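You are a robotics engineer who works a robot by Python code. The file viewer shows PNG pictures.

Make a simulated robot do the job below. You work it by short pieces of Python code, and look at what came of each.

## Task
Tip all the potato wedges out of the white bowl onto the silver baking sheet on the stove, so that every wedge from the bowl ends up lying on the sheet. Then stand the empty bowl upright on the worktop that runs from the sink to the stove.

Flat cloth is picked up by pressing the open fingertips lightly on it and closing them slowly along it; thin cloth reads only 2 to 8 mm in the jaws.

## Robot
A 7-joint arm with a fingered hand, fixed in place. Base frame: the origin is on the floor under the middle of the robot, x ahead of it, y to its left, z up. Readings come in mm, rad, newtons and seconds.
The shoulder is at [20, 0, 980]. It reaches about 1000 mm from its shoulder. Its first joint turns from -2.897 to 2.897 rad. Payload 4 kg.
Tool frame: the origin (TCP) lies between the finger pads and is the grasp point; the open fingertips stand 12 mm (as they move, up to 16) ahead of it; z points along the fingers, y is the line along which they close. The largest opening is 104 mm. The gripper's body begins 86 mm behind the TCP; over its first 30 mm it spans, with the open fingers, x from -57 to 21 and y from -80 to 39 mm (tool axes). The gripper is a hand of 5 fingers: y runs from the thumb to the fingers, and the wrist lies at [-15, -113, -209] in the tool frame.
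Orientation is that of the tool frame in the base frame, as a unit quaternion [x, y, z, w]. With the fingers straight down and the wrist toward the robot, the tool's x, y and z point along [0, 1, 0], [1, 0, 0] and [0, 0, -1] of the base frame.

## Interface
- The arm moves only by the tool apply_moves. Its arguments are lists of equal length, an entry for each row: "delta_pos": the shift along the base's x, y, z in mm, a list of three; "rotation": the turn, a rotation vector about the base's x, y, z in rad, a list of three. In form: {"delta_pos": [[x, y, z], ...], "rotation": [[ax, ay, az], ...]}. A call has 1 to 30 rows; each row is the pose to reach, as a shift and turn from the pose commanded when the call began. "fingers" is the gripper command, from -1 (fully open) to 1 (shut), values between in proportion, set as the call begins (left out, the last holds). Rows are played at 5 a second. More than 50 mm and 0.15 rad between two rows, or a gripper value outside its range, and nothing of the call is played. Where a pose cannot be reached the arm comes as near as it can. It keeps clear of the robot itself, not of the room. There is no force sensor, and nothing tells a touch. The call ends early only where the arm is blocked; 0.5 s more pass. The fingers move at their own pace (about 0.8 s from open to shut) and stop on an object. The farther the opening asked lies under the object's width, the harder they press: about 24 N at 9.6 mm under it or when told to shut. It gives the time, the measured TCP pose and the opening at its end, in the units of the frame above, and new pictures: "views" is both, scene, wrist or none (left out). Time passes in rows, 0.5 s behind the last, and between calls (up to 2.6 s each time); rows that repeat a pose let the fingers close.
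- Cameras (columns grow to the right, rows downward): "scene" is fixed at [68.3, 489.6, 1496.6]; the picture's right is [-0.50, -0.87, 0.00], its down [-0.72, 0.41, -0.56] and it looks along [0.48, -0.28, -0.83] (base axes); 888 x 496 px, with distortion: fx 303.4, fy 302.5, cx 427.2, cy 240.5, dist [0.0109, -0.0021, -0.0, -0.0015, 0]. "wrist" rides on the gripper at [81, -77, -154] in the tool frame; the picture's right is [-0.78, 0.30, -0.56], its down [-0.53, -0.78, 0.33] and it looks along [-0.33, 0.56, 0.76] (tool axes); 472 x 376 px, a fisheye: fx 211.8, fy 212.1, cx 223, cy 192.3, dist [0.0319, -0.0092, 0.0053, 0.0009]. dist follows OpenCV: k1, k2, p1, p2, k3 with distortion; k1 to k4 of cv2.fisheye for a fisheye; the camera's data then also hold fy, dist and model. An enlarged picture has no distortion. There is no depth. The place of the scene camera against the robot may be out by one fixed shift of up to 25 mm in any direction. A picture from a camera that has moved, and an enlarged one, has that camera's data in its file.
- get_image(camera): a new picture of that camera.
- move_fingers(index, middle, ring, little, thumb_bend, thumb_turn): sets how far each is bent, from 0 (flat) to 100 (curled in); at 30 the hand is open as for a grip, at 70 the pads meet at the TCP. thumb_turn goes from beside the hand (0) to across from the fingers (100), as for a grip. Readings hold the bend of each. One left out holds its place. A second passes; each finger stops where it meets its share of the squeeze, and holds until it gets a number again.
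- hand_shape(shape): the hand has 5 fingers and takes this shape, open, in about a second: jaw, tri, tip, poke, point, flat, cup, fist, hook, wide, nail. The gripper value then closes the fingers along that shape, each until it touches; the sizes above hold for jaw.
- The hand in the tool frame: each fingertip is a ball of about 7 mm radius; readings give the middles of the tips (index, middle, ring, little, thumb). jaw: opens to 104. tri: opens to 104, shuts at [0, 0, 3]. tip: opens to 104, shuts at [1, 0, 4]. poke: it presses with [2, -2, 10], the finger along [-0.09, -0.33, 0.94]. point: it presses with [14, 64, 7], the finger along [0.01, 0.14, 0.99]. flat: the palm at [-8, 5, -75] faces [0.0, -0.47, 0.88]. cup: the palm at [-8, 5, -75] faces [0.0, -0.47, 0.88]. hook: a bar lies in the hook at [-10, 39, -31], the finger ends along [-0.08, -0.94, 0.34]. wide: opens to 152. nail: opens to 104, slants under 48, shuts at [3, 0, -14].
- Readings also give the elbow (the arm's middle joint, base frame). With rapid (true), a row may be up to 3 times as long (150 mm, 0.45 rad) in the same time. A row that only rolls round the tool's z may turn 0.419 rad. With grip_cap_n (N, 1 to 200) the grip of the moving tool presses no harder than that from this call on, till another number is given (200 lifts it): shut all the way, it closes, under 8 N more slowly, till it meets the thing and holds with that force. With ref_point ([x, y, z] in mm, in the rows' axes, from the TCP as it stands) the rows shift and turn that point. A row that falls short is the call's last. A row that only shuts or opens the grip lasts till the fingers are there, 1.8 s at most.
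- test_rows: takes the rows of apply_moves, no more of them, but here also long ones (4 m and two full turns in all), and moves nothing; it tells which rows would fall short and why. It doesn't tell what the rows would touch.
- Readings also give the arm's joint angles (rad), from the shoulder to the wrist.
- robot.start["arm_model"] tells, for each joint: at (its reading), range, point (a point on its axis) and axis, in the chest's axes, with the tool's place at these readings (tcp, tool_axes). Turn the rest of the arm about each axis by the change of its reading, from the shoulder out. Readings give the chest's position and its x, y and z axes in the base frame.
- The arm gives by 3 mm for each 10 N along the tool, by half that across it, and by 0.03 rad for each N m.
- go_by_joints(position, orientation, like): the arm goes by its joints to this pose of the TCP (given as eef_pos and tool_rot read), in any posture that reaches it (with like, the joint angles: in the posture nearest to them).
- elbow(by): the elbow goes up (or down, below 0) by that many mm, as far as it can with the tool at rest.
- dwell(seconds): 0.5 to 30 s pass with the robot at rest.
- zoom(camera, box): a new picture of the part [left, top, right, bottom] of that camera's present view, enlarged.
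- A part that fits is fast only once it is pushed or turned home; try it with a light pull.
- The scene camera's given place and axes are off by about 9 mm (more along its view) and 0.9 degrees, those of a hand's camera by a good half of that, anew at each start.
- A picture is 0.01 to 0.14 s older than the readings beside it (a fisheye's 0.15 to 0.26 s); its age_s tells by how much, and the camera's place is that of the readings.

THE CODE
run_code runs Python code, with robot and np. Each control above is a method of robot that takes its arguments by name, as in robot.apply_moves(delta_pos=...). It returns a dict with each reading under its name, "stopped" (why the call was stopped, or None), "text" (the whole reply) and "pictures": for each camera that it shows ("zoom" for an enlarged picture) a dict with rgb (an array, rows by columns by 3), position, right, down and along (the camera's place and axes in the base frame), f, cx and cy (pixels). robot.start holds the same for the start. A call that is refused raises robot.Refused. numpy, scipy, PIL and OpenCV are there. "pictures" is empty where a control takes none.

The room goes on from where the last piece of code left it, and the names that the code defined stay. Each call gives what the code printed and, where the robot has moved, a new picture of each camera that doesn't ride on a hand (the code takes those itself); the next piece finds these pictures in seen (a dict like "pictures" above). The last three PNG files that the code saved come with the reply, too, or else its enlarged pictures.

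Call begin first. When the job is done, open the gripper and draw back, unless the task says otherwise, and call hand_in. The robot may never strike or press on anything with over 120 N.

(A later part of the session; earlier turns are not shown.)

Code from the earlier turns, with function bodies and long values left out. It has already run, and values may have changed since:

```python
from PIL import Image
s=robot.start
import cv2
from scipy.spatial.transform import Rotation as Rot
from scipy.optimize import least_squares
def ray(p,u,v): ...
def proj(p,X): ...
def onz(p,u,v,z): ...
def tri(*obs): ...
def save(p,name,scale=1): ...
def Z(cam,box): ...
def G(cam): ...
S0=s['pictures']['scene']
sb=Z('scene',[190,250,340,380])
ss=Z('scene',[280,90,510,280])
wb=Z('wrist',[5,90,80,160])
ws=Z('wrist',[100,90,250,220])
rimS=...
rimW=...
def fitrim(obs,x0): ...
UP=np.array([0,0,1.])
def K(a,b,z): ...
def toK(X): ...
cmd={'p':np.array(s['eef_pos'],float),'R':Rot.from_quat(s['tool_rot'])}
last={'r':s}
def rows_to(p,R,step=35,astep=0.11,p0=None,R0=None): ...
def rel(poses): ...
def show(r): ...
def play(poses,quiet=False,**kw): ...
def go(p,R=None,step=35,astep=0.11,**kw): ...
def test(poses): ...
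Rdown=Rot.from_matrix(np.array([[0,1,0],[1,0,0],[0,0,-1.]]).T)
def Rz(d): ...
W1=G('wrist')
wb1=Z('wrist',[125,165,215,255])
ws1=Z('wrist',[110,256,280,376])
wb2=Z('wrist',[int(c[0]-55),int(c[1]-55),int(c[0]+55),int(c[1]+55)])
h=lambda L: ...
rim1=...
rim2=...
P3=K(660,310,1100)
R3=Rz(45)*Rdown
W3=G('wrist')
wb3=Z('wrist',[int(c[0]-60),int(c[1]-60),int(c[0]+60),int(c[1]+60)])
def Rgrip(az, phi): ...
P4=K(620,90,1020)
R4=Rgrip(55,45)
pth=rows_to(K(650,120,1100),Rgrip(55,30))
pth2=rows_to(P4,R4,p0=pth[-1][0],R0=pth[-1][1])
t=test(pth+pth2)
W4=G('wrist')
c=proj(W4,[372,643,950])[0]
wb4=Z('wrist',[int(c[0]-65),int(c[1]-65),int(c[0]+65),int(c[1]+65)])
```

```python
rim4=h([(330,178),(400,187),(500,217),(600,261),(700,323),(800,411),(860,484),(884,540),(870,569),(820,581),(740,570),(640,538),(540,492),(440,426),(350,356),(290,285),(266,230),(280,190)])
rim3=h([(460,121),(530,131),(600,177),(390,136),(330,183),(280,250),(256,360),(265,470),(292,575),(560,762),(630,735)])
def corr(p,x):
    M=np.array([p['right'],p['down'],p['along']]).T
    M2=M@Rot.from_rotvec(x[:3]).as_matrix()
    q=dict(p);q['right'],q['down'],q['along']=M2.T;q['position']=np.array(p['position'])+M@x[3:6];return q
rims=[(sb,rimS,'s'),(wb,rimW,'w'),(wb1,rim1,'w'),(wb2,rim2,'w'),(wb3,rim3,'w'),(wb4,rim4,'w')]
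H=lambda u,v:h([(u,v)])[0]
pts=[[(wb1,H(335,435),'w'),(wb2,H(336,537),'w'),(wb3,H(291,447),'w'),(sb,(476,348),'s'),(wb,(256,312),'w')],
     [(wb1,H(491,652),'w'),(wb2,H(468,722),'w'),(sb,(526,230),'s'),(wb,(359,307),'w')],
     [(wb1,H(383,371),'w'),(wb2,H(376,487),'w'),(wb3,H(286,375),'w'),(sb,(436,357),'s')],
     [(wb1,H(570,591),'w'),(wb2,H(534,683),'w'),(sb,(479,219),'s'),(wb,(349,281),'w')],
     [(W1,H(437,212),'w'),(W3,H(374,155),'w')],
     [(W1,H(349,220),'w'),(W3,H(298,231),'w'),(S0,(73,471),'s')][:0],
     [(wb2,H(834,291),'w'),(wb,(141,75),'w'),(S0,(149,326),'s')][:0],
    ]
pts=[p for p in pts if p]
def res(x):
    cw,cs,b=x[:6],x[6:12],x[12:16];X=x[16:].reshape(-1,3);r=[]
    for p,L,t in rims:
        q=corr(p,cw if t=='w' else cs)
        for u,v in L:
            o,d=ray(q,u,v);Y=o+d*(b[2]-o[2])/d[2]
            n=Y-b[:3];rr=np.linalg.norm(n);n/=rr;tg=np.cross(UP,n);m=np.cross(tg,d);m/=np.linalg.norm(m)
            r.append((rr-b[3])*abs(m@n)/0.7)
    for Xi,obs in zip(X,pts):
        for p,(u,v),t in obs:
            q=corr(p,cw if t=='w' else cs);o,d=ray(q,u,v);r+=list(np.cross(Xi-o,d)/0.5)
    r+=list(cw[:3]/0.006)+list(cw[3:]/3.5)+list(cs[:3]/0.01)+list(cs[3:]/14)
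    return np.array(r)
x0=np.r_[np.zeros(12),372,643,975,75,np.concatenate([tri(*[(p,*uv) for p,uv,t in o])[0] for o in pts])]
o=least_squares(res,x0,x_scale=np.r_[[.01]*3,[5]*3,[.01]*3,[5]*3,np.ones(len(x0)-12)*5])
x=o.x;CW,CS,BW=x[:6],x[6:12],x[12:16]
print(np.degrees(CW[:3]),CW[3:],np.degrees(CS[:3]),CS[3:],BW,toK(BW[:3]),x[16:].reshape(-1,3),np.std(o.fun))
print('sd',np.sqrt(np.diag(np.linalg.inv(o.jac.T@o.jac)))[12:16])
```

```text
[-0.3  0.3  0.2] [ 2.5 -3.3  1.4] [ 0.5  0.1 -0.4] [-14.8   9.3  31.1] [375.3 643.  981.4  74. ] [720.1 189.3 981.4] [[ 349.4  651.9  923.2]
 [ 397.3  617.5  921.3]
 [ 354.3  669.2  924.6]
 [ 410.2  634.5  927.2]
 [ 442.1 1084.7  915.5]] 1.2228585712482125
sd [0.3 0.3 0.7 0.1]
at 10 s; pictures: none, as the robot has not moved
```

```python
sil4=h([(256,212),(240,265),(230,330),(235,400),(256,470),(290,530),(330,575),(400,628),(480,665),(560,683),(640,685),(720,672),(790,640),(840,602),(875,572)])
q=corr(wb4,CW)
zs=np.arange(915,984,3.)
prof=[]
for zz in zs:
    ds=[]
    for u,v in sil4:
        Y=onz(q,u,v,zz);ds.append(np.hypot(*(Y[:2]-BW[:2])))
    prof.append(min(ds))
print(np.c_[zs,prof].T)
foot=h([(316,580),(340,620),(400,660),(470,688),(530,694)])
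for zz in (910,913,916,919): print(zz,[round(np.hypot(*(onz(q,u,v,zz)[:2]-BW[:2])),1) for u,v in foot])
def overlay(p,X,name,scale=2,col=(255,0,0),im=None):
    if im is None: im=cv2.resize(p['rgb'],None,fx=scale,fy=scale,interpolation=cv2.INTER_CUBIC)
    for u,v in proj(p,X):
        if abs(u)<5000 and abs(v)<5000: cv2.circle(im,(int((u+.5)*scale),int((v+.5)*scale)),2,col,-1)
    if name: Image.fromarray(im).save(name)
    return im
th=np.linspace(0,2*np.pi,60)
circ=lambda c,r:np.c_[c[0]+r*np.cos(th),c[1]+r*np.sin(th),np.full(60,c[2])]
overlay(q,circ(BW[:3],BW[3]),'a.png');overlay(corr(wb1,CW),circ(BW[:3],BW[3]),'b.png');overlay(corr(sb,CS),circ(BW[:3],BW[3]),'c.png',1)
```

```text
[[915.  918.  921.  924.  927.  930.  933.  936.  939.  942.  945.  948.
  951.  954.  957.  960.  963.  966.  969.  972.  975.  978.  981. ]
 [ 27.9  32.2  36.6  41.   45.3  49.1  52.7  55.5  58.6  61.5  63.3  65.3
   67.3  68.5  69.3  70.7  72.6  72.5  72.6  73.4  74.9  74.9  75.1]]
910 [np.float64(33.0), np.float64(32.3), np.float64(30.0), np.float64(29.9), np.float64(30.5)]
913 [np.float64(35.1), np.float64(35.8), np.float64(34.3), np.float64(34.1), np.float64(33.4)]
916 [np.float64(37.7), np.float64(39.5), np.float64(38.7), np.float64(38.3), np.float64(36.7)]
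919 [np.float64(40.7), np.float64(43.4), np.float64(43.1), np.float64(42.5), np.float64(40.2)]
at 10 s; pictures: a.png, b.png, c.png
```

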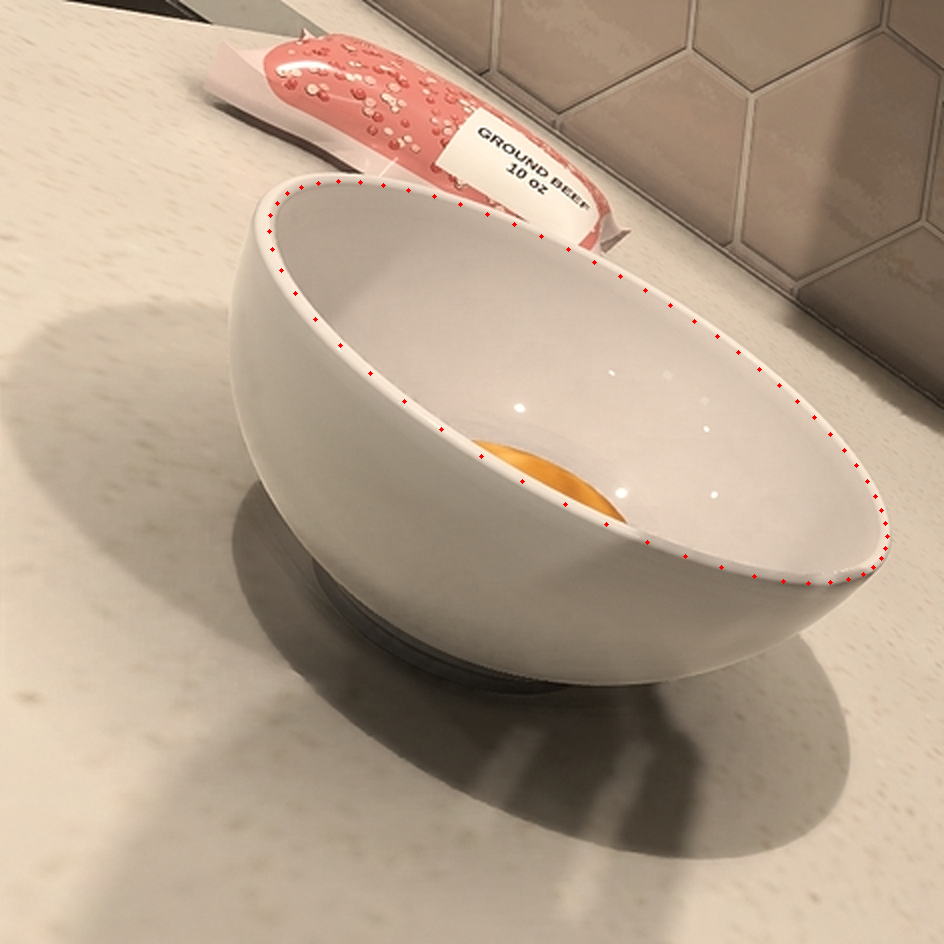

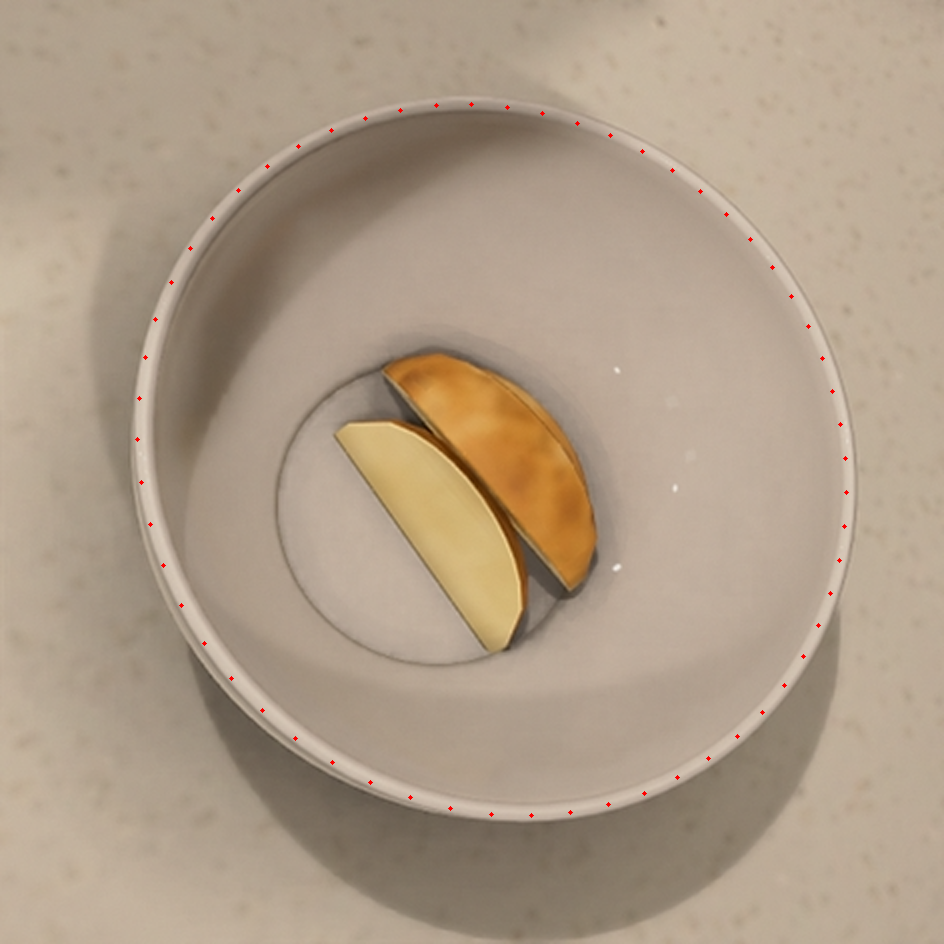

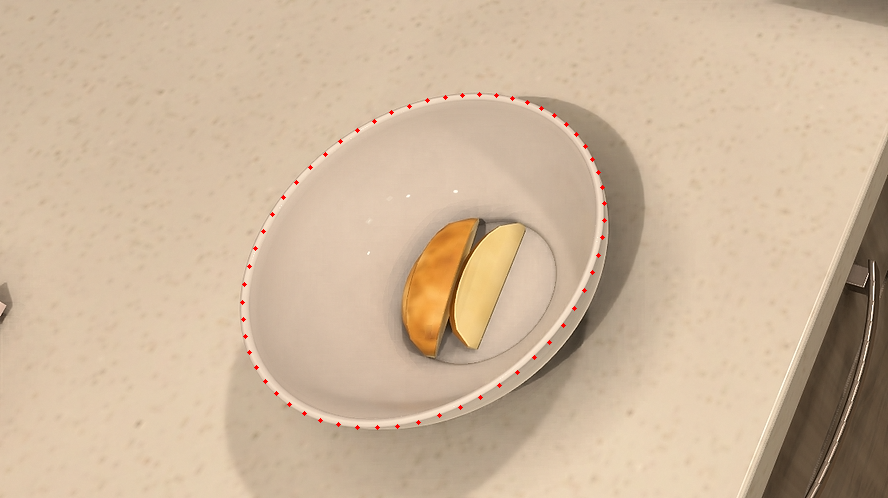

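```python
ws4=Z('wrist',[215,270,350,376]);save(ws4,'a.png',2)
# sheet outer rim edges: left(+b), front(-a), right(-b), back(+a)
E=[(corr(ss,CS),{'L':[(240,370),(350,395),(480,422)],'F':[(545,390),(580,260),(612,145)],'R':[(400,79),(500,95),(590,110)],'B':[(220,328),(285,210),(355,95)]}),
   (corr(ws,CW),{'L':[(64,135),(100,250),(132,345)],'F':[(180,371),(300,346),(390,326)],'R':[(390,155),(420,225),(440,280)],'B':[(90,107),(220,117),(355,127)]}),
   (corr(ws1,CW),{'L':h([(215,625),(350,490),(520,325)]),'F':h([(160,825),(225,940)]),'B':h([(705,255),(830,475),(940,675)])})]
def res2(x):
    ca,cb,z,ang,ha,hb=x;r=[]
    for p,D in E:
        for k,L in D.items():
            for u,v in L:
                Y=toK(onz(p,u,v,z))[:2]-[ca,cb];c,s_=np.cos(ang),np.sin(ang);a_,b_=c*Y[0]+s_*Y[1],-s_*Y[0]+c*Y[1]
                r.append({'L':b_-hb,'R':b_+hb,'F':a_+ha,'B':a_-ha}[k])
    return r
o=least_squares(res2,[640,-230,960,0,140,200]);SH=o.x;print(SH,np.degrees(SH[3]),np.std(o.fun),np.array(o.fun))
print('cab corner',toK(tri((corr(W4,CW),*H(693,155)),(corr(W1,CW),*H(938,392)))[0]),tri((corr(W4,CW),*H(693,155)),(corr(W1,CW),*H(938,392)))[1])
print('stove/counter corner',toK(onz(corr(S0,CS),396,250,914)),toK(onz(corr(S0,CS),160,190,914)))
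for zz in (1370,1420,1470): print(zz,[toK(onz(corr(W4,CW),*H(u,v),zz)) for u,v in [(693,155),(597,197),(748,115),(925,450),(633,190)]])
```

```text
[ 637.1 -216.2  944.4    0.   141.   201.6] 1.8813405013800677 1.6519898726479239 [-0.   1.8  1.6  0.3  1.4  1.7  0.2  1.2  3.1 -2.5  1.9  0.6 -1.6  0.4
  0.2  2.2  0.3 -0.  -2.6 -3.8  1.9  0.2 -0.1 -0.  -0.4 -0.2 -1.8 -3.3
 -2.7 -0.2  0.7 -0.5]
cab corner [ 894.3  -10.8 1423. ] [np.float64(2.470409232879624), np.float64(2.4704092328796734)]
stove/counter corner [567.  -29.2 914. ] [1176.1  -39.1  914. ]
1370 [array([ 826.7,   14.4, 1370. ]), array([1085.9,   18. , 1370. ]), array([ 724. ,   28.4, 1370. ]), array([ 731.2, -522.5, 1370. ]), array([ 984. ,    3.8, 1370. ])]
1420 [array([ 892.1,   -7.5, 1420. ]), array([1195.7,   -3.3, 1420. ]), array([ 771.7,    8.9, 1420. ]), array([ 780.1, -636.5, 1420. ]), array([1076.3,  -20. , 1420. ])]
1470 [array([ 957.5,  -29.5, 1470. ]), array([1305.6,  -24.6, 1470. ]), array([ 819.4,  -10.6, 1470. ]), array([ 829.1, -750.6, 1470. ]), array([1168.7,  -43.7, 1470. ])]
at 10 s; pictures: a.png
```

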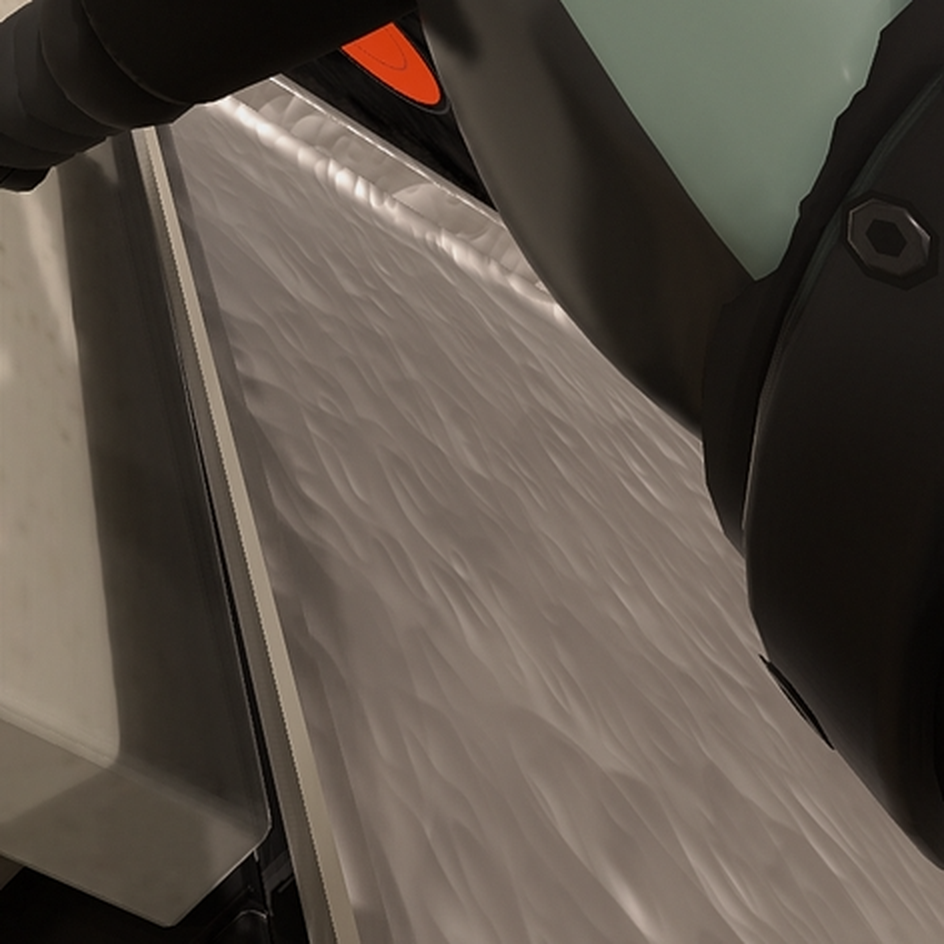

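```python
E.append((corr(ws4,CW),{'L':h([(147,130),(237,500),(325,900)]),'B':h([(280,78),(495,212)])}))
o=least_squares(res2,[640,-230,960,0,140,200]);SH=o.x;print(SH,np.degrees(SH[3]),np.std(o.fun))
def grip(f,n=5,**kw):
    r=play([(cmd['p'],cmd['R'])]*n,fingers=f,**kw);print('   tips',r['fingertips']);return r
r=grip(1)
hw=Z('wrist',[170,130,330,320]);save(hw,'a.png',2)
hs=Z('scene',[290,190,450,310]);save(hs,'b.png',1)
r=grip(0.3)
hw2=Z('wrist',[170,130,330,320]);save(hw2,'c.png',2)
```

```text
[ 637.2 -216.3  944.2    0.   141.1  201.8] 1.8704117451765316 1.6624284805064131
t 14.2 pos [ 374.4  501.4 1018.8] K [ 619.3   89.8 1018.8] err [-0.4 -0.6 -1.2] angerr 0.005 gap 0.0 stopped None
   q [1.276, -0.576, 1.963, 2.03, 2.765, 0.721, -2.344] elbowK [ 113.3  169.8 1300.1] bend [71.0, 72.0, 71.0, 71.0, 75.0, 100.0]
   tips [[7.1, 2.6, 3.7], [-12.7, 0.8, 2.4], [-27.1, 3.6, 0.7], [-43.1, 4.9, -12.0], [-1.4, 1.4, 0.2]]
t 16.2 pos [ 374.4  501.4 1018.9] K [ 619.3   89.8 1018.9] err [-0.4 -0.6 -1.1] angerr 0.005 gap 36.1 stopped None
   q [1.276, -0.576, 1.963, 2.03, 2.765, 0.721, -2.344] elbowK [ 113.3  169.8 1300.1] bend [56.0, 56.0, 56.0, 56.0, 56.0, 100.0]
   tips [[5.7, 25.4, 3.6], [-11.0, 24.7, 3.9], [-28.8, 25.8, -0.3], [-42.6, 28.2, -11.3], [-0.2, -26.1, 2.8]]
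at 16 s; pictures: scene, a.png, b.png, c.png
```

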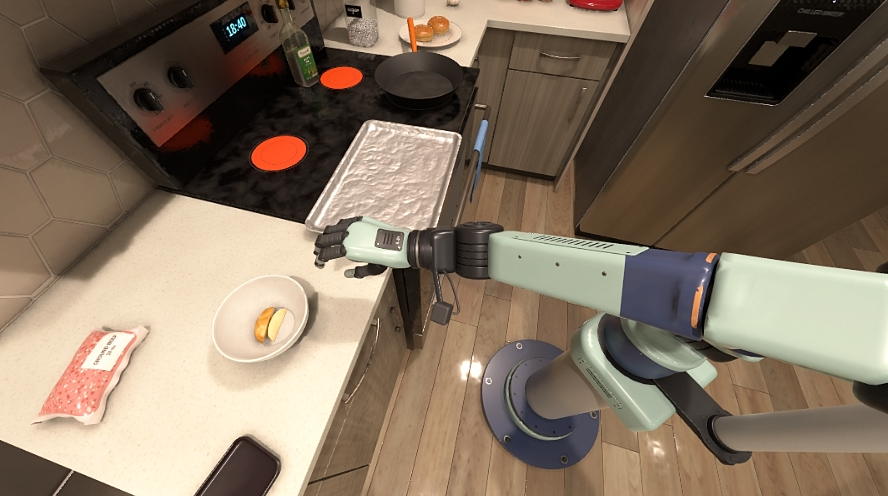

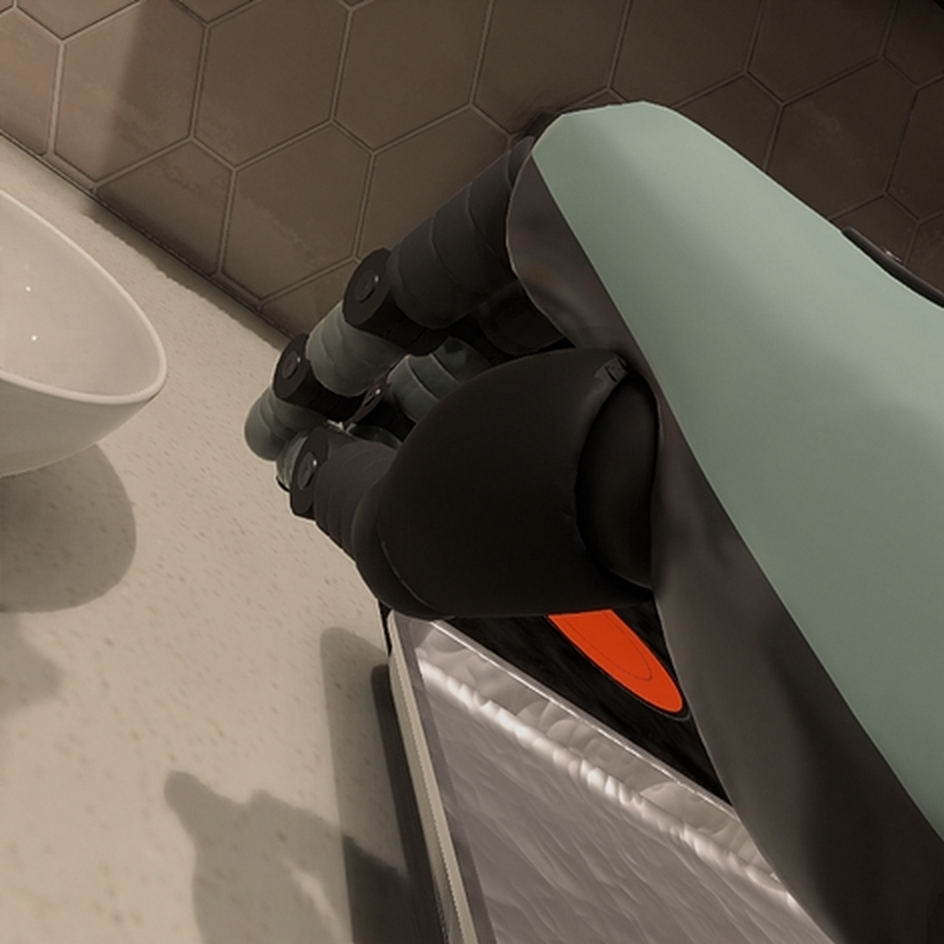

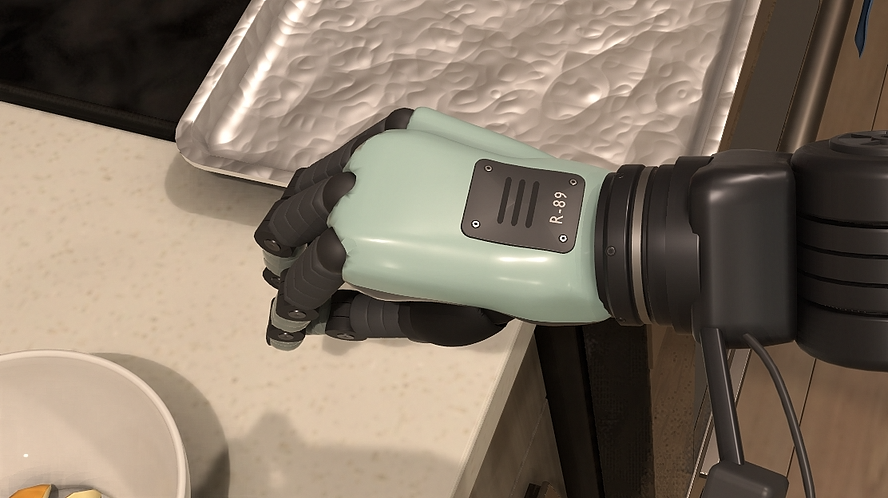

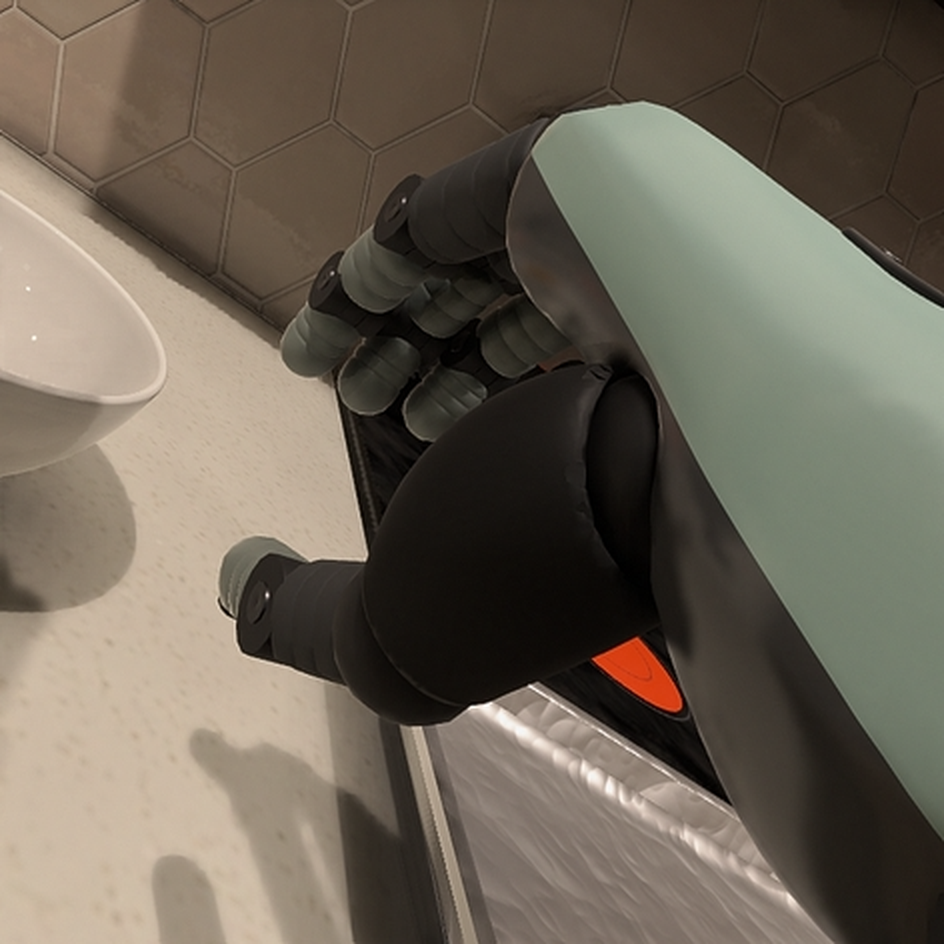

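```python
def tool_ray(p,u,v,r):
    o,d=ray(corr(p,CW),u,v);Rm=Rot.from_quat(r['tool_rot']);return Rm.inv().apply(o-np.array(r['eef_pos'])),Rm.inv().apply(d)
def onx(p,u,v,x,r):
    o,d=tool_ray(p,u,v,r);return o+d*(x-o[0])/d[0]
for n,p,uv,x in [('tip',hw,(268,432),7),('dip',hw,(292,364),16),('pip',hw,(368,287),18),('thIP',hw,(308,468),9),
                 ('tip2',hw2,(305,350),6),('dip2',hw2,(327,279),16),('pip2',hw2,(398,208),18),('thtip',hw2,(250,568),0),('thIP2',hw2,(259,600),9)]:
    print(n,onx(p,*H(*uv),x,r))
AM=s['arm_model'];CH=np.array([0,0,980.])
ax=np.array(AM['axis']);ax/=np.linalg.norm(ax,axis=1)[:,None];pt=np.array(AM['point'])+CH;q0=np.array(AM['at']);LIM=np.array(AM['range'])
T0p=np.array(AM['tcp'])+CH;T0R=Rot.from_matrix(np.array(AM['tool_axes']).T).as_matrix()
def fk(q,full=False):
    Rm=np.eye(3);t=np.zeros(3);P=[];AX=[]
    for i in range(7):
        P.append(Rm@pt[i]+t);AX.append(Rm@ax[i])
        Ri=Rot.from_rotvec(ax[i]*(q[i]-q0[i])).as_matrix();ti=pt[i]-Ri@pt[i]
        t=Rm@ti+t;Rm=Rm@Ri
    return (Rm@T0p+t,Rm@T0R,np.array(P),np.array(AX)) if full else (Rm@T0p+t,Rm@T0R)
p_,R_,P_,AX_=fk(r['joint angles'],True);print(p_,r['eef_pos'],toK(P_))
print('j6 in tool',R_.T@(P_[5]-p_),'j7',R_.T@(P_[6]-p_),R_.T@AX_[6]*100)
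def ik(p,R,qs,wq=1.0):
    Rm=R.as_matrix()
    def f(q):
        a,b=fk(q);return np.r_[(a-p),300*Rot.from_matrix(b@Rm.T).as_rotvec(),wq*(q-qs)]
    o=least_squares(f,np.clip(qs,LIM[:,0]+1e-3,LIM[:,1]-1e-3),bounds=(LIM[:,0],LIM[:,1]));return o.x,np.linalg.norm(o.fun[:6])
```

```text
tip [7.  6.2 6.2]
dip [ 16.   12.6 -13.3]
pip [ 18.   20.8 -38. ]
thIP [  9.   -9.  -21.1]
tip2 [ 6.  28.4  5. ]
dip2 [ 16.   34.2 -14.9]
pip2 [ 18.   40.3 -39.4]
thtip [  0.  -21.8   6.3]
thIP2 [  9.  -33.9 -19.6]
[ 375.1  501.5 1019.3] [374.4, 501.4, 1018.9] [[  14.1  -14.1  790. ]
 [  14.1  -14.1  980. ]
 [  43.4   40.6 1075.6]
 [ 111.6  168.5 1298.7]
 [ 203.1  125.9 1230.7]
 [ 397.5   35.5 1086.4]
 [ 465.8   47.4 1076.9]]
j6 in tool [ -15.  -113.5 -209.2] j7 [ -15.   -71.4 -153.3] [ 0.  60.2 79.9]
at 16 s; pictures: none, as the robot has not moved
```

```python
for tb,f in [(65,45),(72,45),(80,45),(88,45),(96,45),(56,62),(56,66)]:
    r=robot.move_fingers(index=f,middle=f,ring=f,little=f,thumb_bend=tb,thumb_turn=100);print(tb,f,r['bend'],r['fingertips'])
    if tb==88: save(Z('wrist',[170,130,330,320]),'a.png',2)
r=grip(0.3)
```

```text
65 45 [45.0, 45.0, 45.0, 47.0, 65.0, 100.0] [[6.5, 39.2, 3.8], [-11.0, 39.8, 4.2], [-27.7, 40.2, -0.3], [-41.8, 39.7, -12.4], [-0.8, -13.9, 3.1]]
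72 45 [45.0, 45.0, 45.0, 44.0, 73.0, 100.0] [[6.5, 39.2, 3.8], [-11.0, 39.8, 4.2], [-27.7, 40.2, -0.3], [-41.7, 40.9, -11.8], [1.1, -5.0, 1.7]]
80 45 [45.0, 45.0, 45.0, 44.0, 81.0, 100.0] [[6.5, 39.2, 3.8], [-11.0, 39.8, 4.2], [-27.7, 40.2, -0.3], [-41.7, 40.9, -11.8], [4.1, 9.7, -5.4]]
88 45 [45.0, 45.0, 45.0, 44.0, 100.0, 75.0] [[6.5, 39.2, 3.8], [-11.0, 39.8, 4.2], [-27.7, 40.2, -0.3], [-41.7, 40.9, -11.8], [11.7, 19.2, -12.3]]
96 45 [45.0, 45.0, 45.0, 44.0, 99.0, 51.0] [[6.5, 39.2, 3.8], [-11.0, 39.8, 4.2], [-27.7, 40.2, -0.3], [-41.7, 40.9, -11.8], [23.5, 30.9, -28.1]]
56 62 [62.0, 62.0, 62.0, 48.0, 57.0, 82.0] [[5.4, 17.1, 4.0], [-10.9, 17.9, 4.2], [-28.2, 17.9, -0.1], [-47.0, 34.6, -10.2], [28.4, -27.1, 1.0]]
56 66 [66.0, 66.0, 66.0, 57.0, 56.0, 100.0] [[5.9, 12.4, 3.8], [-11.3, 11.6, 4.8], [-28.8, 12.7, -0.1], [-46.1, 24.5, -8.1], [-0.9, -26.0, 2.9]]
t 26.1 pos [ 374.4  501.3 1018.8] K [ 619.2   89.7 1018.8] err [-0.4 -0.7 -1.2] angerr 0.005 gap 35.8 stopped None
   q [1.276, -0.576, 1.963, 2.03, 2.765, 0.721, -2.344] elbowK [ 113.3  169.8 1300.1] bend [56.0, 56.0, 56.0, 56.0, 56.0, 100.0]
   tips [[6.3, 25.1, 3.1], [-10.5, 25.3, 3.6], [-28.7, 24.9, 1.6], [-42.8, 28.1, -11.7], [0.7, -26.5, 2.5]]
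at 26 s; pictures: scene, a.png
```

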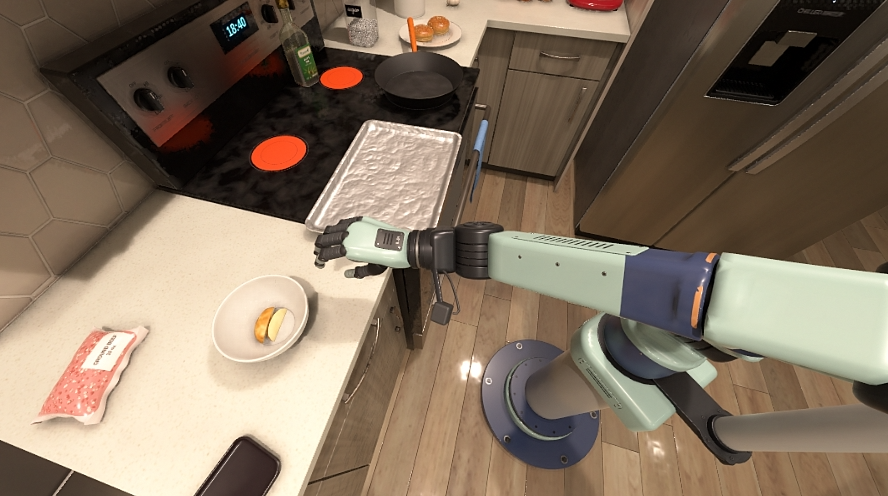

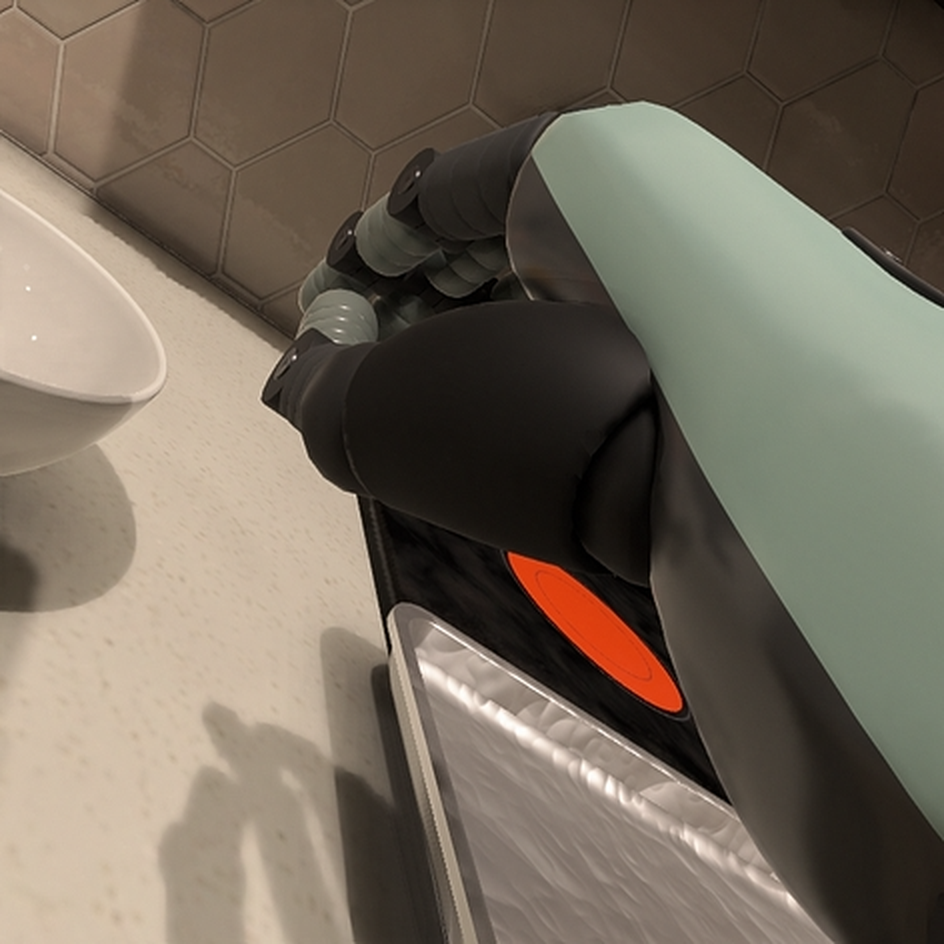

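```python
PHI=32;C=BW[:3].copy();ZG=957
def grasp_pose(az):
    R=Rgrip(az,PHI);yh=np.array([np.cos(np.radians(az)),np.sin(np.radians(az)),0]);xh=R.apply([1,0,0])
    p=C-66.8*yh+10*xh;p[2]=ZG;return p,R
U7=np.array([0,0.602,0.799])
def bowl_in_tool(p,R): return R.inv().apply(C-p),R.inv().apply(UP)
def pour_R(t,psi,haz,nb):
    # nb: bowl axis in the tool frame; pour direction psi from 'away' toward the index side; hand axis kept at azimuth haz
    away=np.array([0,1,0.])-nb*nb[1];away/=np.linalg.norm(away);side=np.cross(nb,away)
    d=np.cos(np.radians(psi))*away+np.sin(np.radians(psi))*side
    g=-np.cos(np.radians(t))*nb+np.sin(np.radians(t))*d
    uh=U7-g*(U7@g);uh/=np.linalg.norm(uh)
    hz=np.array([np.cos(np.radians(haz)),np.sin(np.radians(haz)),0])
    M=np.array([hz,np.cross(UP,hz),UP]).T@np.array([uh,np.cross(-g,uh),-g])
    return Rot.from_matrix(M),d
PROF=[(-67,35),(-61,40),(-51,50),(-42,59),(-33,66),(-24,70),(-12,73.5),(0,76),(2,74)]
def bowl_pts(cb,nb):
    e1=np.cross(nb,[1,0,0]);e1/=np.linalg.norm(e1);e2=np.cross(nb,e1)
    return np.concatenate([cb+nb*dz+rr*(np.outer(np.cos(th),e1)+np.outer(np.sin(th),e2)) for dz,rr in PROF])
def pour_pose(t,psi,haz,cb,nb,lipxy,zlow):
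    R,d=pour_R(t,psi,haz,nb);lip=R.apply(cb+74*d);low=R.apply(bowl_pts(cb,nb))[:,2].min()
    return np.array([lipxy[0]-lip[0],lipxy[1]-lip[1],zlow-low]),R
AZ=55
pg,Rg=grasp_pose(AZ);cb,nb=bowl_in_tool(pg,Rg);print(toK(pg),cb,nb*100)
LIP=K(655,-240,0)
np.set_printoptions(precision=2,suppress=True,linewidth=200)
for qs in ([1.276,-0.576,1.963,2.03,2.765,0.721,-2.344],[1.276,-0.576,1.963,2.03,-0.38,-0.721,0.8],[0.3,-0.6,0.6,2.0,0,0.7,0.]):
    q,e=ik(pg,Rg,np.array(qs));print('grasp',q,round(e,1),toK(fk(q,True)[2][3]))
    pl,_=pg+UP*70,Rg
    p0_,R0_=pour_pose(0,35,35,cb,nb,LIP,975)
    for pp,RR in rows_to(pl,Rg,p0=pg,R0=Rg)+rows_to(p0_,R0_,p0=pl,R0=Rg): q,e=ik(pp,RR,q)
    for t in range(0,151,5):
        pp,RR=pour_pose(t,35,35,cb,nb,LIP,960);q,e=ik(pp,RR,q)
        if t%15==0: print(t,q,round(e,1),'tcp',toK(pp).round(),'wrist',toK(pp+RR.apply([-15,-113,-209])).round(),'cam',toK(pp+RR.apply([81,-77,-154])).round(),'elb',toK(fk(q,True)[2][3]).round())
```

```text
[652.6 187.6 957. ] [-10.   69.6  14.7] [  0.   53.  -84.8]
grasp [ 1.31 -0.68  2.19  1.8   2.7   0.36 -2.21] 0.0 [ 134.07  191.04 1276.51]
0 [ 2.04 -0.35  2.06  2.04  2.07  0.73 -2.08] 0.0 tcp [ 524. -250. 1003.] wrist [ 318. -229. 1120.] cam [ 393. -145. 1092.] elb [ 139.   27. 1337.]
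15 [ 1.96 -0.35  1.96  1.87  1.52  0.67 -1.71] 0.0 tcp [ 523. -261. 1023.] wrist [ 348. -239. 1182.] cam [ 407. -154. 1129.] elb [ 136.   36. 1337.]
30 [ 1.98 -0.48  1.89  1.67  1.21  0.85 -1.55] 0.0 tcp [ 533. -276. 1039.] wrist [ 392. -251. 1229.] cam [ 425. -169. 1154.] elb [ 178.   50. 1317.]
45 [ 2.08 -0.59  1.93  1.45  1.06  1.03 -1.66] 0.0 tcp [ 554. -293. 1050.] wrist [ 444. -261. 1258.] cam [ 443. -191. 1165.] elb [ 218.   43. 1295.]
60 [ 2.17 -0.65  2.    1.27  0.98  1.13 -1.95] 0.0 tcp [ 586. -305. 1064.] wrist [ 488. -260. 1277.] cam [ 454. -220. 1173.] elb [ 242.   29. 1281.]
75 [ 2.17 -0.64  2.07  1.25  0.92  1.08 -2.37] 0.0 tcp [ 614. -300. 1075.] wrist [ 502. -243. 1277.] cam [ 458. -247. 1170.] elb [ 236.   29. 1286.]
90 [ 2.09 -0.53  2.13  1.41  0.9   0.89 -2.8 ] 0.0 tcp [ 622. -281. 1085.] wrist [ 478. -217. 1263.] cam [ 448. -260. 1159.] elb [ 198.   36. 1309.]
105 [ 2.27 -0.29  2.57  1.63  0.67  0.5  -3.  ] 9.2 tcp [ 612. -260. 1087.] wrist [ 433. -192. 1228.] cam [ 428. -261. 1135.] elb [ 121.   -5. 1344.]
120 [ 2.13 -0.17  2.57  1.85  0.48  0.16 -3.  ] 46.1 tcp [ 593. -241. 1080.] wrist [ 387. -172. 1176.] cam [ 405. -258. 1099.] elb [  77.    1. 1354.]
135 [ 2.18 -0.23  2.5   2.08 -0.64 -0.52 -2.07] 0.0 tcp [ 573. -225. 1066.] wrist [ 349. -156. 1108.] cam [ 385. -253. 1054.] elb [ 100.    1. 1350.]
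150 [ 2.14 -0.39  2.45  2.21 -0.33 -0.97 -2.42] 0.0 tcp [ 554. -211. 1044.] wrist [ 325. -145. 1032.] cam [ 372. -248. 1003.] elb [ 156.   17. 1331.]
grasp [ 1.31 -0.68  2.19  1.8  -0.45 -0.36  0.94] 0.0 [ 133.99  191.36 1276.32]
0 [ 2.03 -0.35  2.06  2.04 -1.07 -0.73  1.06] 0.0 tcp [ 524. -250. 1003.] wrist [ 318. -229. 1120.] cam [ 393. -145. 1092.] elb [ 139.   27. 1337.]
15 [ 1.96 -0.35  1.96  1.87 -1.62 -0.67  1.44] 0.0 tcp [ 523. -261. 1023.] wrist [ 348. -239. 1182.] cam [ 407. -154. 1129.] elb [ 136.   36. 1336.]
30 [ 1.98 -0.48  1.89  1.67 -1.93 -0.85  1.59] 0.0 tcp [ 533. -276. 1039.] wrist [ 392. -251. 1229.] cam [ 425. -169. 1154.] elb [ 178.   50. 1317.]
45 [ 2.08 -0.59  1.93  1.45 -2.08 -1.03  1.48] 0.0 tcp [ 554. -293. 1050.] wrist [ 444. -261. 1258.] cam [ 443. -191. 1165.] elb [ 219.   43. 1295.]
60 [ 2.17 -0.66  2.    1.27 -2.16 -1.13  1.19] 0.0 tcp [ 586. -305. 1064.] wrist [ 488. -260. 1277.] cam [ 454. -220. 1173.] elb [ 242.   29. 1281.]
75 [ 2.17 -0.64  2.07  1.25 -2.22 -1.08  0.78] 0.0 tcp [ 614. -300. 1075.] wrist [ 502. -243. 1277.] cam [ 458. -247. 1170.] elb [ 236.   29. 1286.]
90 [ 2.09 -0.53  2.13  1.41 -2.24 -0.89  0.35] 0.0 tcp [ 622. -281. 1085.] wrist [ 478. -217. 1263.] cam [ 448. -260. 1159.] elb [ 198.   37. 1309.]
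105 [ 2.04 -0.36  2.23  1.64 -2.16 -0.59 -0.1 ] 0.0 tcp [ 612. -260. 1087.] wrist [ 433. -192. 1228.] cam [ 428. -261. 1135.] elb [ 142.   28. 1335.]
120 [ 2.11 -0.23  2.41  1.88 -1.57 -0.34 -0.97] 0.0 tcp [ 593. -241. 1080.] wrist [ 387. -172. 1176.] cam [ 405. -258. 1099.] elb [ 100.    7. 1350.]
135 [ 1.9  -0.31  2.16  2.08 -0.72 -0.59 -1.91] 0.0 tcp [ 573. -225. 1066.] wrist [ 349. -156. 1108.] cam [ 385. -253. 1054.] elb [ 119.   38. 1341.]
150 [ 1.88 -0.52  2.13  2.21 -0.35 -1.03 -2.22] 0.0 tcp [ 554. -211. 1044.] wrist [ 325. -145. 1032.] cam [ 372. -248. 1003.] elb [ 183.   73. 1309.]
grasp [-0.84  0.49  0.35  1.8   0.6  -0.42 -0.64] 0.0 [ 193.08   -3.92 1315.08]
0 [ 0.74  0.33  1.04  2.04 -0.79 -0.27  0.38] 0.0 tcp [ 524. -250. 1003.] wrist [ 318. -229. 1120.] cam [ 393. -145. 1092.] elb [  20. -138. 1339.]
15 [ 0.92  0.55  1.44  1.87 -0.9   0.27  0.18] 0.0 tcp [ 523. -261. 1023.] wrist [ 348. -239. 1182.] cam [ 407. -154. 1129.] elb [ -12. -212. 1304.]
30 [ 0.78  0.67  1.49  1.67 -0.88  0.66 -0.13] 0.0 tcp [ 533. -276. 1039.] wrist [ 392. -251. 1229.] cam [ 425. -169. 1154.] elb [  15. -250. 1278.]
45 [ 0.59  0.76  1.46  1.45 -0.91  0.94 -0.48] 0.0 tcp [ 554. -293. 1050.] wrist [ 444. -261. 1258.] cam [ 443. -191. 1165.] elb [  64. -271. 1255.]
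60 [ 0.44  0.84  1.45  1.27 -0.97  1.13 -0.92] 0.0 tcp [ 586. -305. 1064.] wrist [ 488. -260. 1277.] cam [ 454. -220. 1173.] elb [ 111. -279. 1235.]
75 [ 0.39  0.87  1.49  1.25 -1.05  1.15 -1.34] 0.0 tcp [ 614. -300. 1075.] wrist [ 502. -243. 1277.] cam [ 458. -247. 1170.] elb [ 128. -283. 1224.]
90 [ 0.46  0.87  1.57  1.41 -1.15  1.02 -1.61] 0.0 tcp [ 622. -281. 1085.] wrist [ 478. -217. 1263.] cam [ 448. -260. 1159.] elb [ 107. -290. 1225.]
105 [ 0.6   0.85  1.62  1.64 -1.32  0.81 -1.69] 0.0 tcp [ 612. -260. 1087.] wrist [ 433. -192. 1228.] cam [ 428. -261. 1135.] elb [  67. -295. 1231.]
120 [ 0.72  0.82  1.63  1.88 -1.71  0.57 -1.49] 0.0 tcp [ 593. -241. 1080.] wrist [ 387. -172. 1176.] cam [ 405. -258. 1099.] elb [  31. -291. 1240.]
135 [ 0.76  1.03  1.67  2.08 -2.37  0.68 -1.21] 0.0 tcp [ 573. -225. 1066.] wrist [ 349. -156. 1108.] cam [ 385. -253. 1054.] elb [  22. -340. 1175.]
150 [ 0.73  1.48  1.7   2.21 -2.86  0.89 -1.4 ] 0.0 tcp [ 554. -211. 1044.] wrist [ 325. -145. 1032.] cam [ 372. -248. 1003.] elb [  37. -392. 1013.]
at 26 s; pictures: none, as the robot has not moved
```

```python
AZ=50
pg,Rg=grasp_pose(AZ);cb,nb=bowl_in_tool(pg,Rg)
Pf=K(620,150,1150);Rf=Rgrip(AZ,45)
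r=go(Pf,Rf)
qn=np.array(r['joint angles']);ql=qn.copy();ql[4]-=np.pi;ql[5]*=-1;ql[6]+=np.pi
print(qn,ql)
for f in np.linspace(0,1,7):
    p_,R_=fk(qn+(ql-qn)*f);print(toK(p_).round(),toK(p_+R_@[81,-77,-154]).round())
```

```text
t 27.7 pos [ 332.4  543.6 1147.2] K [ 619.43  149.34 1147.2 ] err [ 0.06 -0.87 -2.8 ] angerr 0.005 gap 35.6 stopped None
   q [0.869, -0.532, 1.62, 1.82, 2.459, 0.271, -1.958] elbowK [  34.51  177.06 1310.1 ] bend [56.0, 56.0, 56.0, 56.0, 56.0, 100.0]
[ 0.87 -0.53  1.62  1.82  2.46  0.27 -1.96] [ 0.87 -0.53  1.62  1.82 -0.68 -0.27  1.18]
[ 620.  150. 1149.] [ 450.  217. 1204.]
[ 611.  133. 1121.] [ 455.  212. 1196.]
[ 609.  108. 1114.] [ 464.  205. 1192.]
[ 613.   91. 1127.] [ 472.  199. 1193.]
[ 621.   94. 1147.] [ 472.  200. 1199.]
[ 625.  117. 1159.] [ 464.  208. 1204.]
[ 620.  150. 1149.] [ 450.  217. 1204.]
at 28 s; pictures: scene
```

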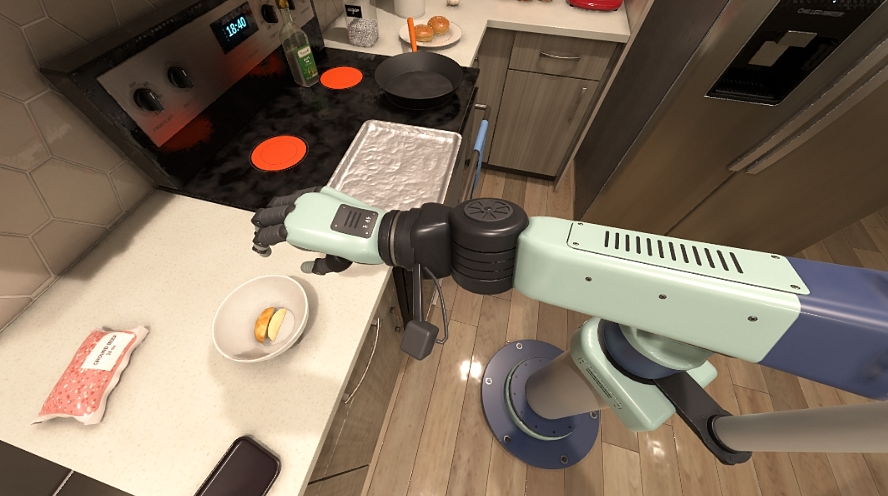

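```python
r=robot.go_by_joints(position=Pf.tolist(),orientation=Rf.as_quat().tolist(),like=ql.tolist());last['r']=r
cmd['p'],cmd['R']=Pf,Rf
show(r)
yh=np.array([np.cos(np.radians(AZ)),np.sin(np.radians(AZ)),0])
appr=-np.sin(np.radians(16))*yh+np.cos(np.radians(16))*UP
t=test([(pg+appr*65,Rg),(pg,Rg)])
```

```text
t 32.1 pos [ 332.2  544.5 1149.9] K [ 619.92  150.12 1149.9 ] err [-0.14  0.03 -0.1 ] angerr 0.007 gap 35.6 stopped None
   q [0.869, -0.518, 1.634, 1.822, -0.614, -0.262, 1.101] elbowK [  29.84  174.8  1310.2 ] bend [56.0, 56.0, 56.0, 56.0, 56.0, 100.0]
every row is in reach
fingertips at the last pose, as now bent (base frame): [[335.0, 620.0, 967.0], [348.0, 609.0, 967.0], [361.0, 598.0, 970.0], [368.0, 585.0, 982.0], [311.0, 582.0, 940.0]]
at 32 s; pictures: scene
```

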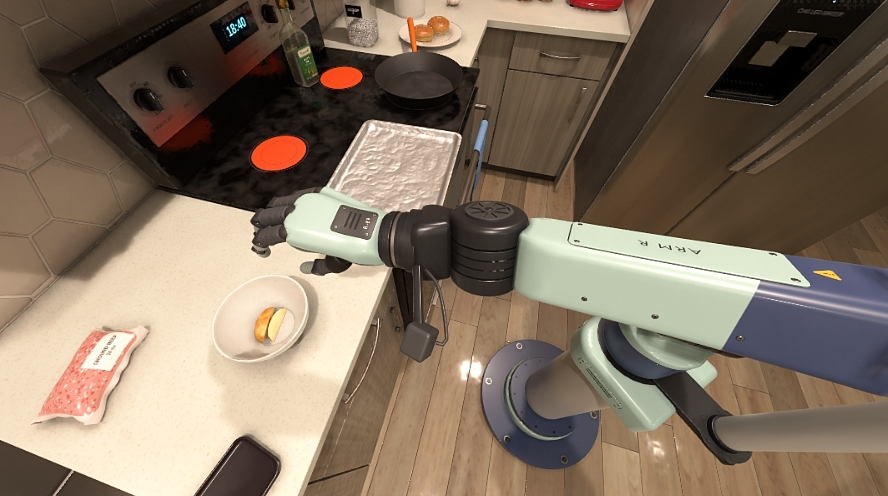

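```python
ZG=954
def grasp_pose(az):
    R=Rgrip(az,PHI);yh=np.array([np.cos(np.radians(az)),np.sin(np.radians(az)),0]);xh=R.apply([1,0,0])
    p=C-65.7*yh+10*xh;p[2]=ZG;return p,R
pg,Rg=grasp_pose(AZ);cb,nb=bowl_in_tool(pg,Rg)
r=go(pg+appr*58,Rg,step=20,astep=0.05)
wz=Z('wrist',[90,120,290,320]);overlay(corr(wz,CW),circ(C,74),'a.png')
sz=Z('scene',[200,230,400,380]);overlay(corr(sz,CS),np.r_[circ(C,74),np.array(r['eef_pos'])+Rot.from_quat(r['tool_rot']).apply(r['fingertips'])],'b.png',1)
```

```text
t 34.2 pos [ 315.4  587.4 1009.8] K [ 638.38  192.33 1009.8 ] err [0.27 0.5  0.05] angerr 0.004 gap 35.6 stopped None
   q [1.121, -0.644, 1.997, 1.787, -0.639, -0.199, 1.206] elbowK [  88.53  203.08 1281.6 ] bend [56.0, 56.0, 56.0, 56.0, 56.0, 100.0]
at 34 s; pictures: scene, a.png, b.png
```

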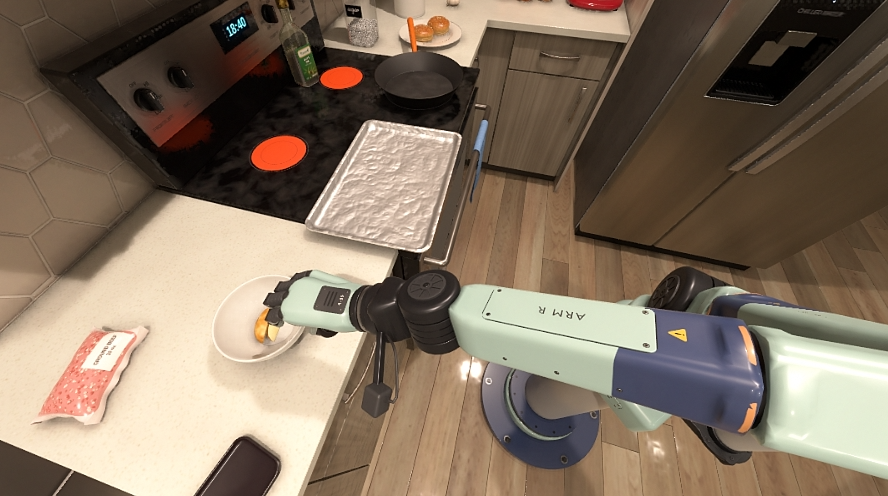

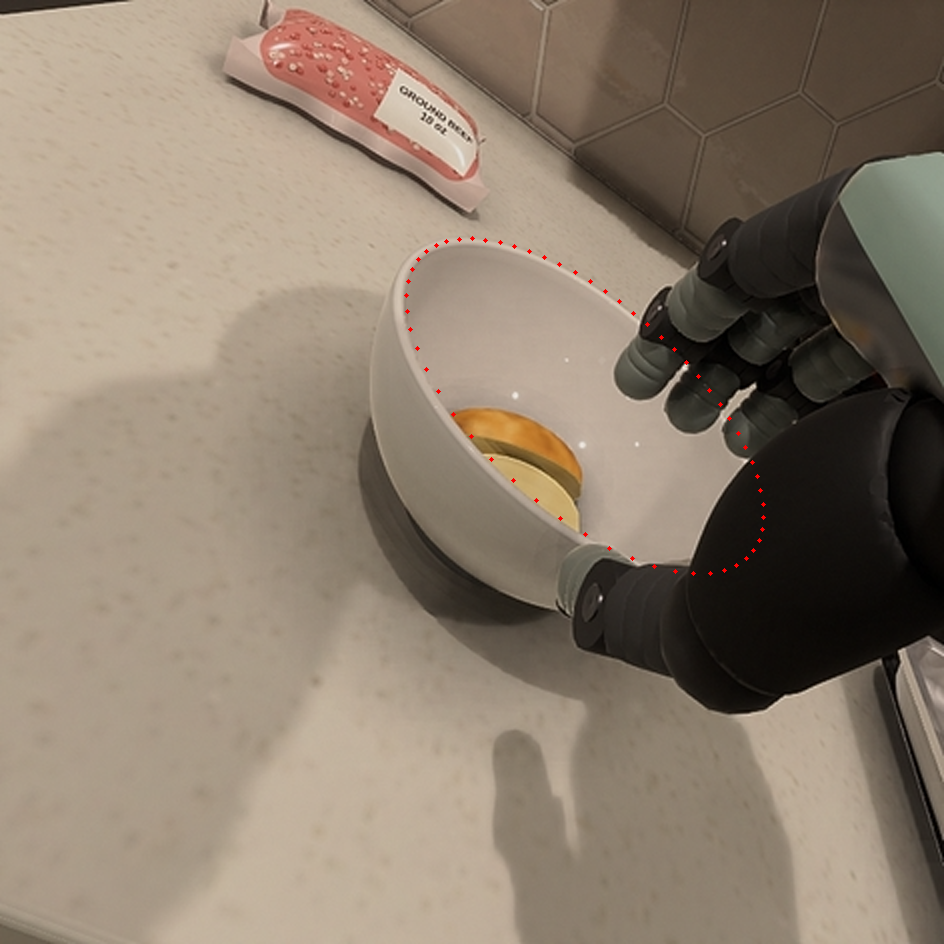

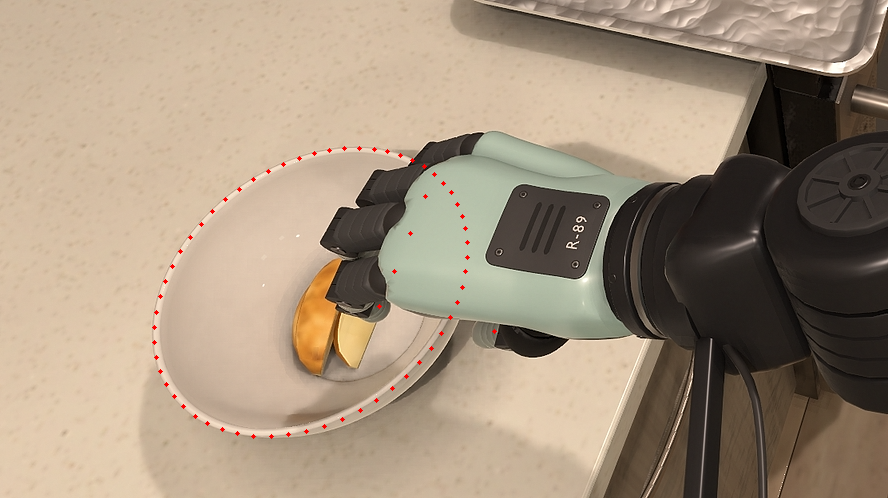

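```python
r=go(pg,Rg,step=8)
def toolpts(r,X): return np.array(r['eef_pos'])+Rot.from_quat(r['tool_rot']).apply(X)
wz=Z('wrist',[90,100,290,300]);overlay(corr(wz,CW),circ(C,74),'a.png')
sz=Z('scene',[200,230,400,380]);overlay(corr(sz,CS),np.r_[circ(C,74),toolpts(r,r['fingertips'])],'b.png',1)
```

```text
t 36.2 pos [325.4 599.4 954.1] K [653.93 193.75 954.1 ] err [-0.    0.26  0.1 ] angerr 0.007 gap 35.6 stopped None
   q [1.162, -0.831, 1.99, 1.784, -0.513, -0.321, 1.229] elbowK [ 117.45  246.   1234.5 ] bend [56.0, 56.0, 56.0, 56.0, 56.0, 100.0]
at 36 s; pictures: scene, a.png, b.png
```

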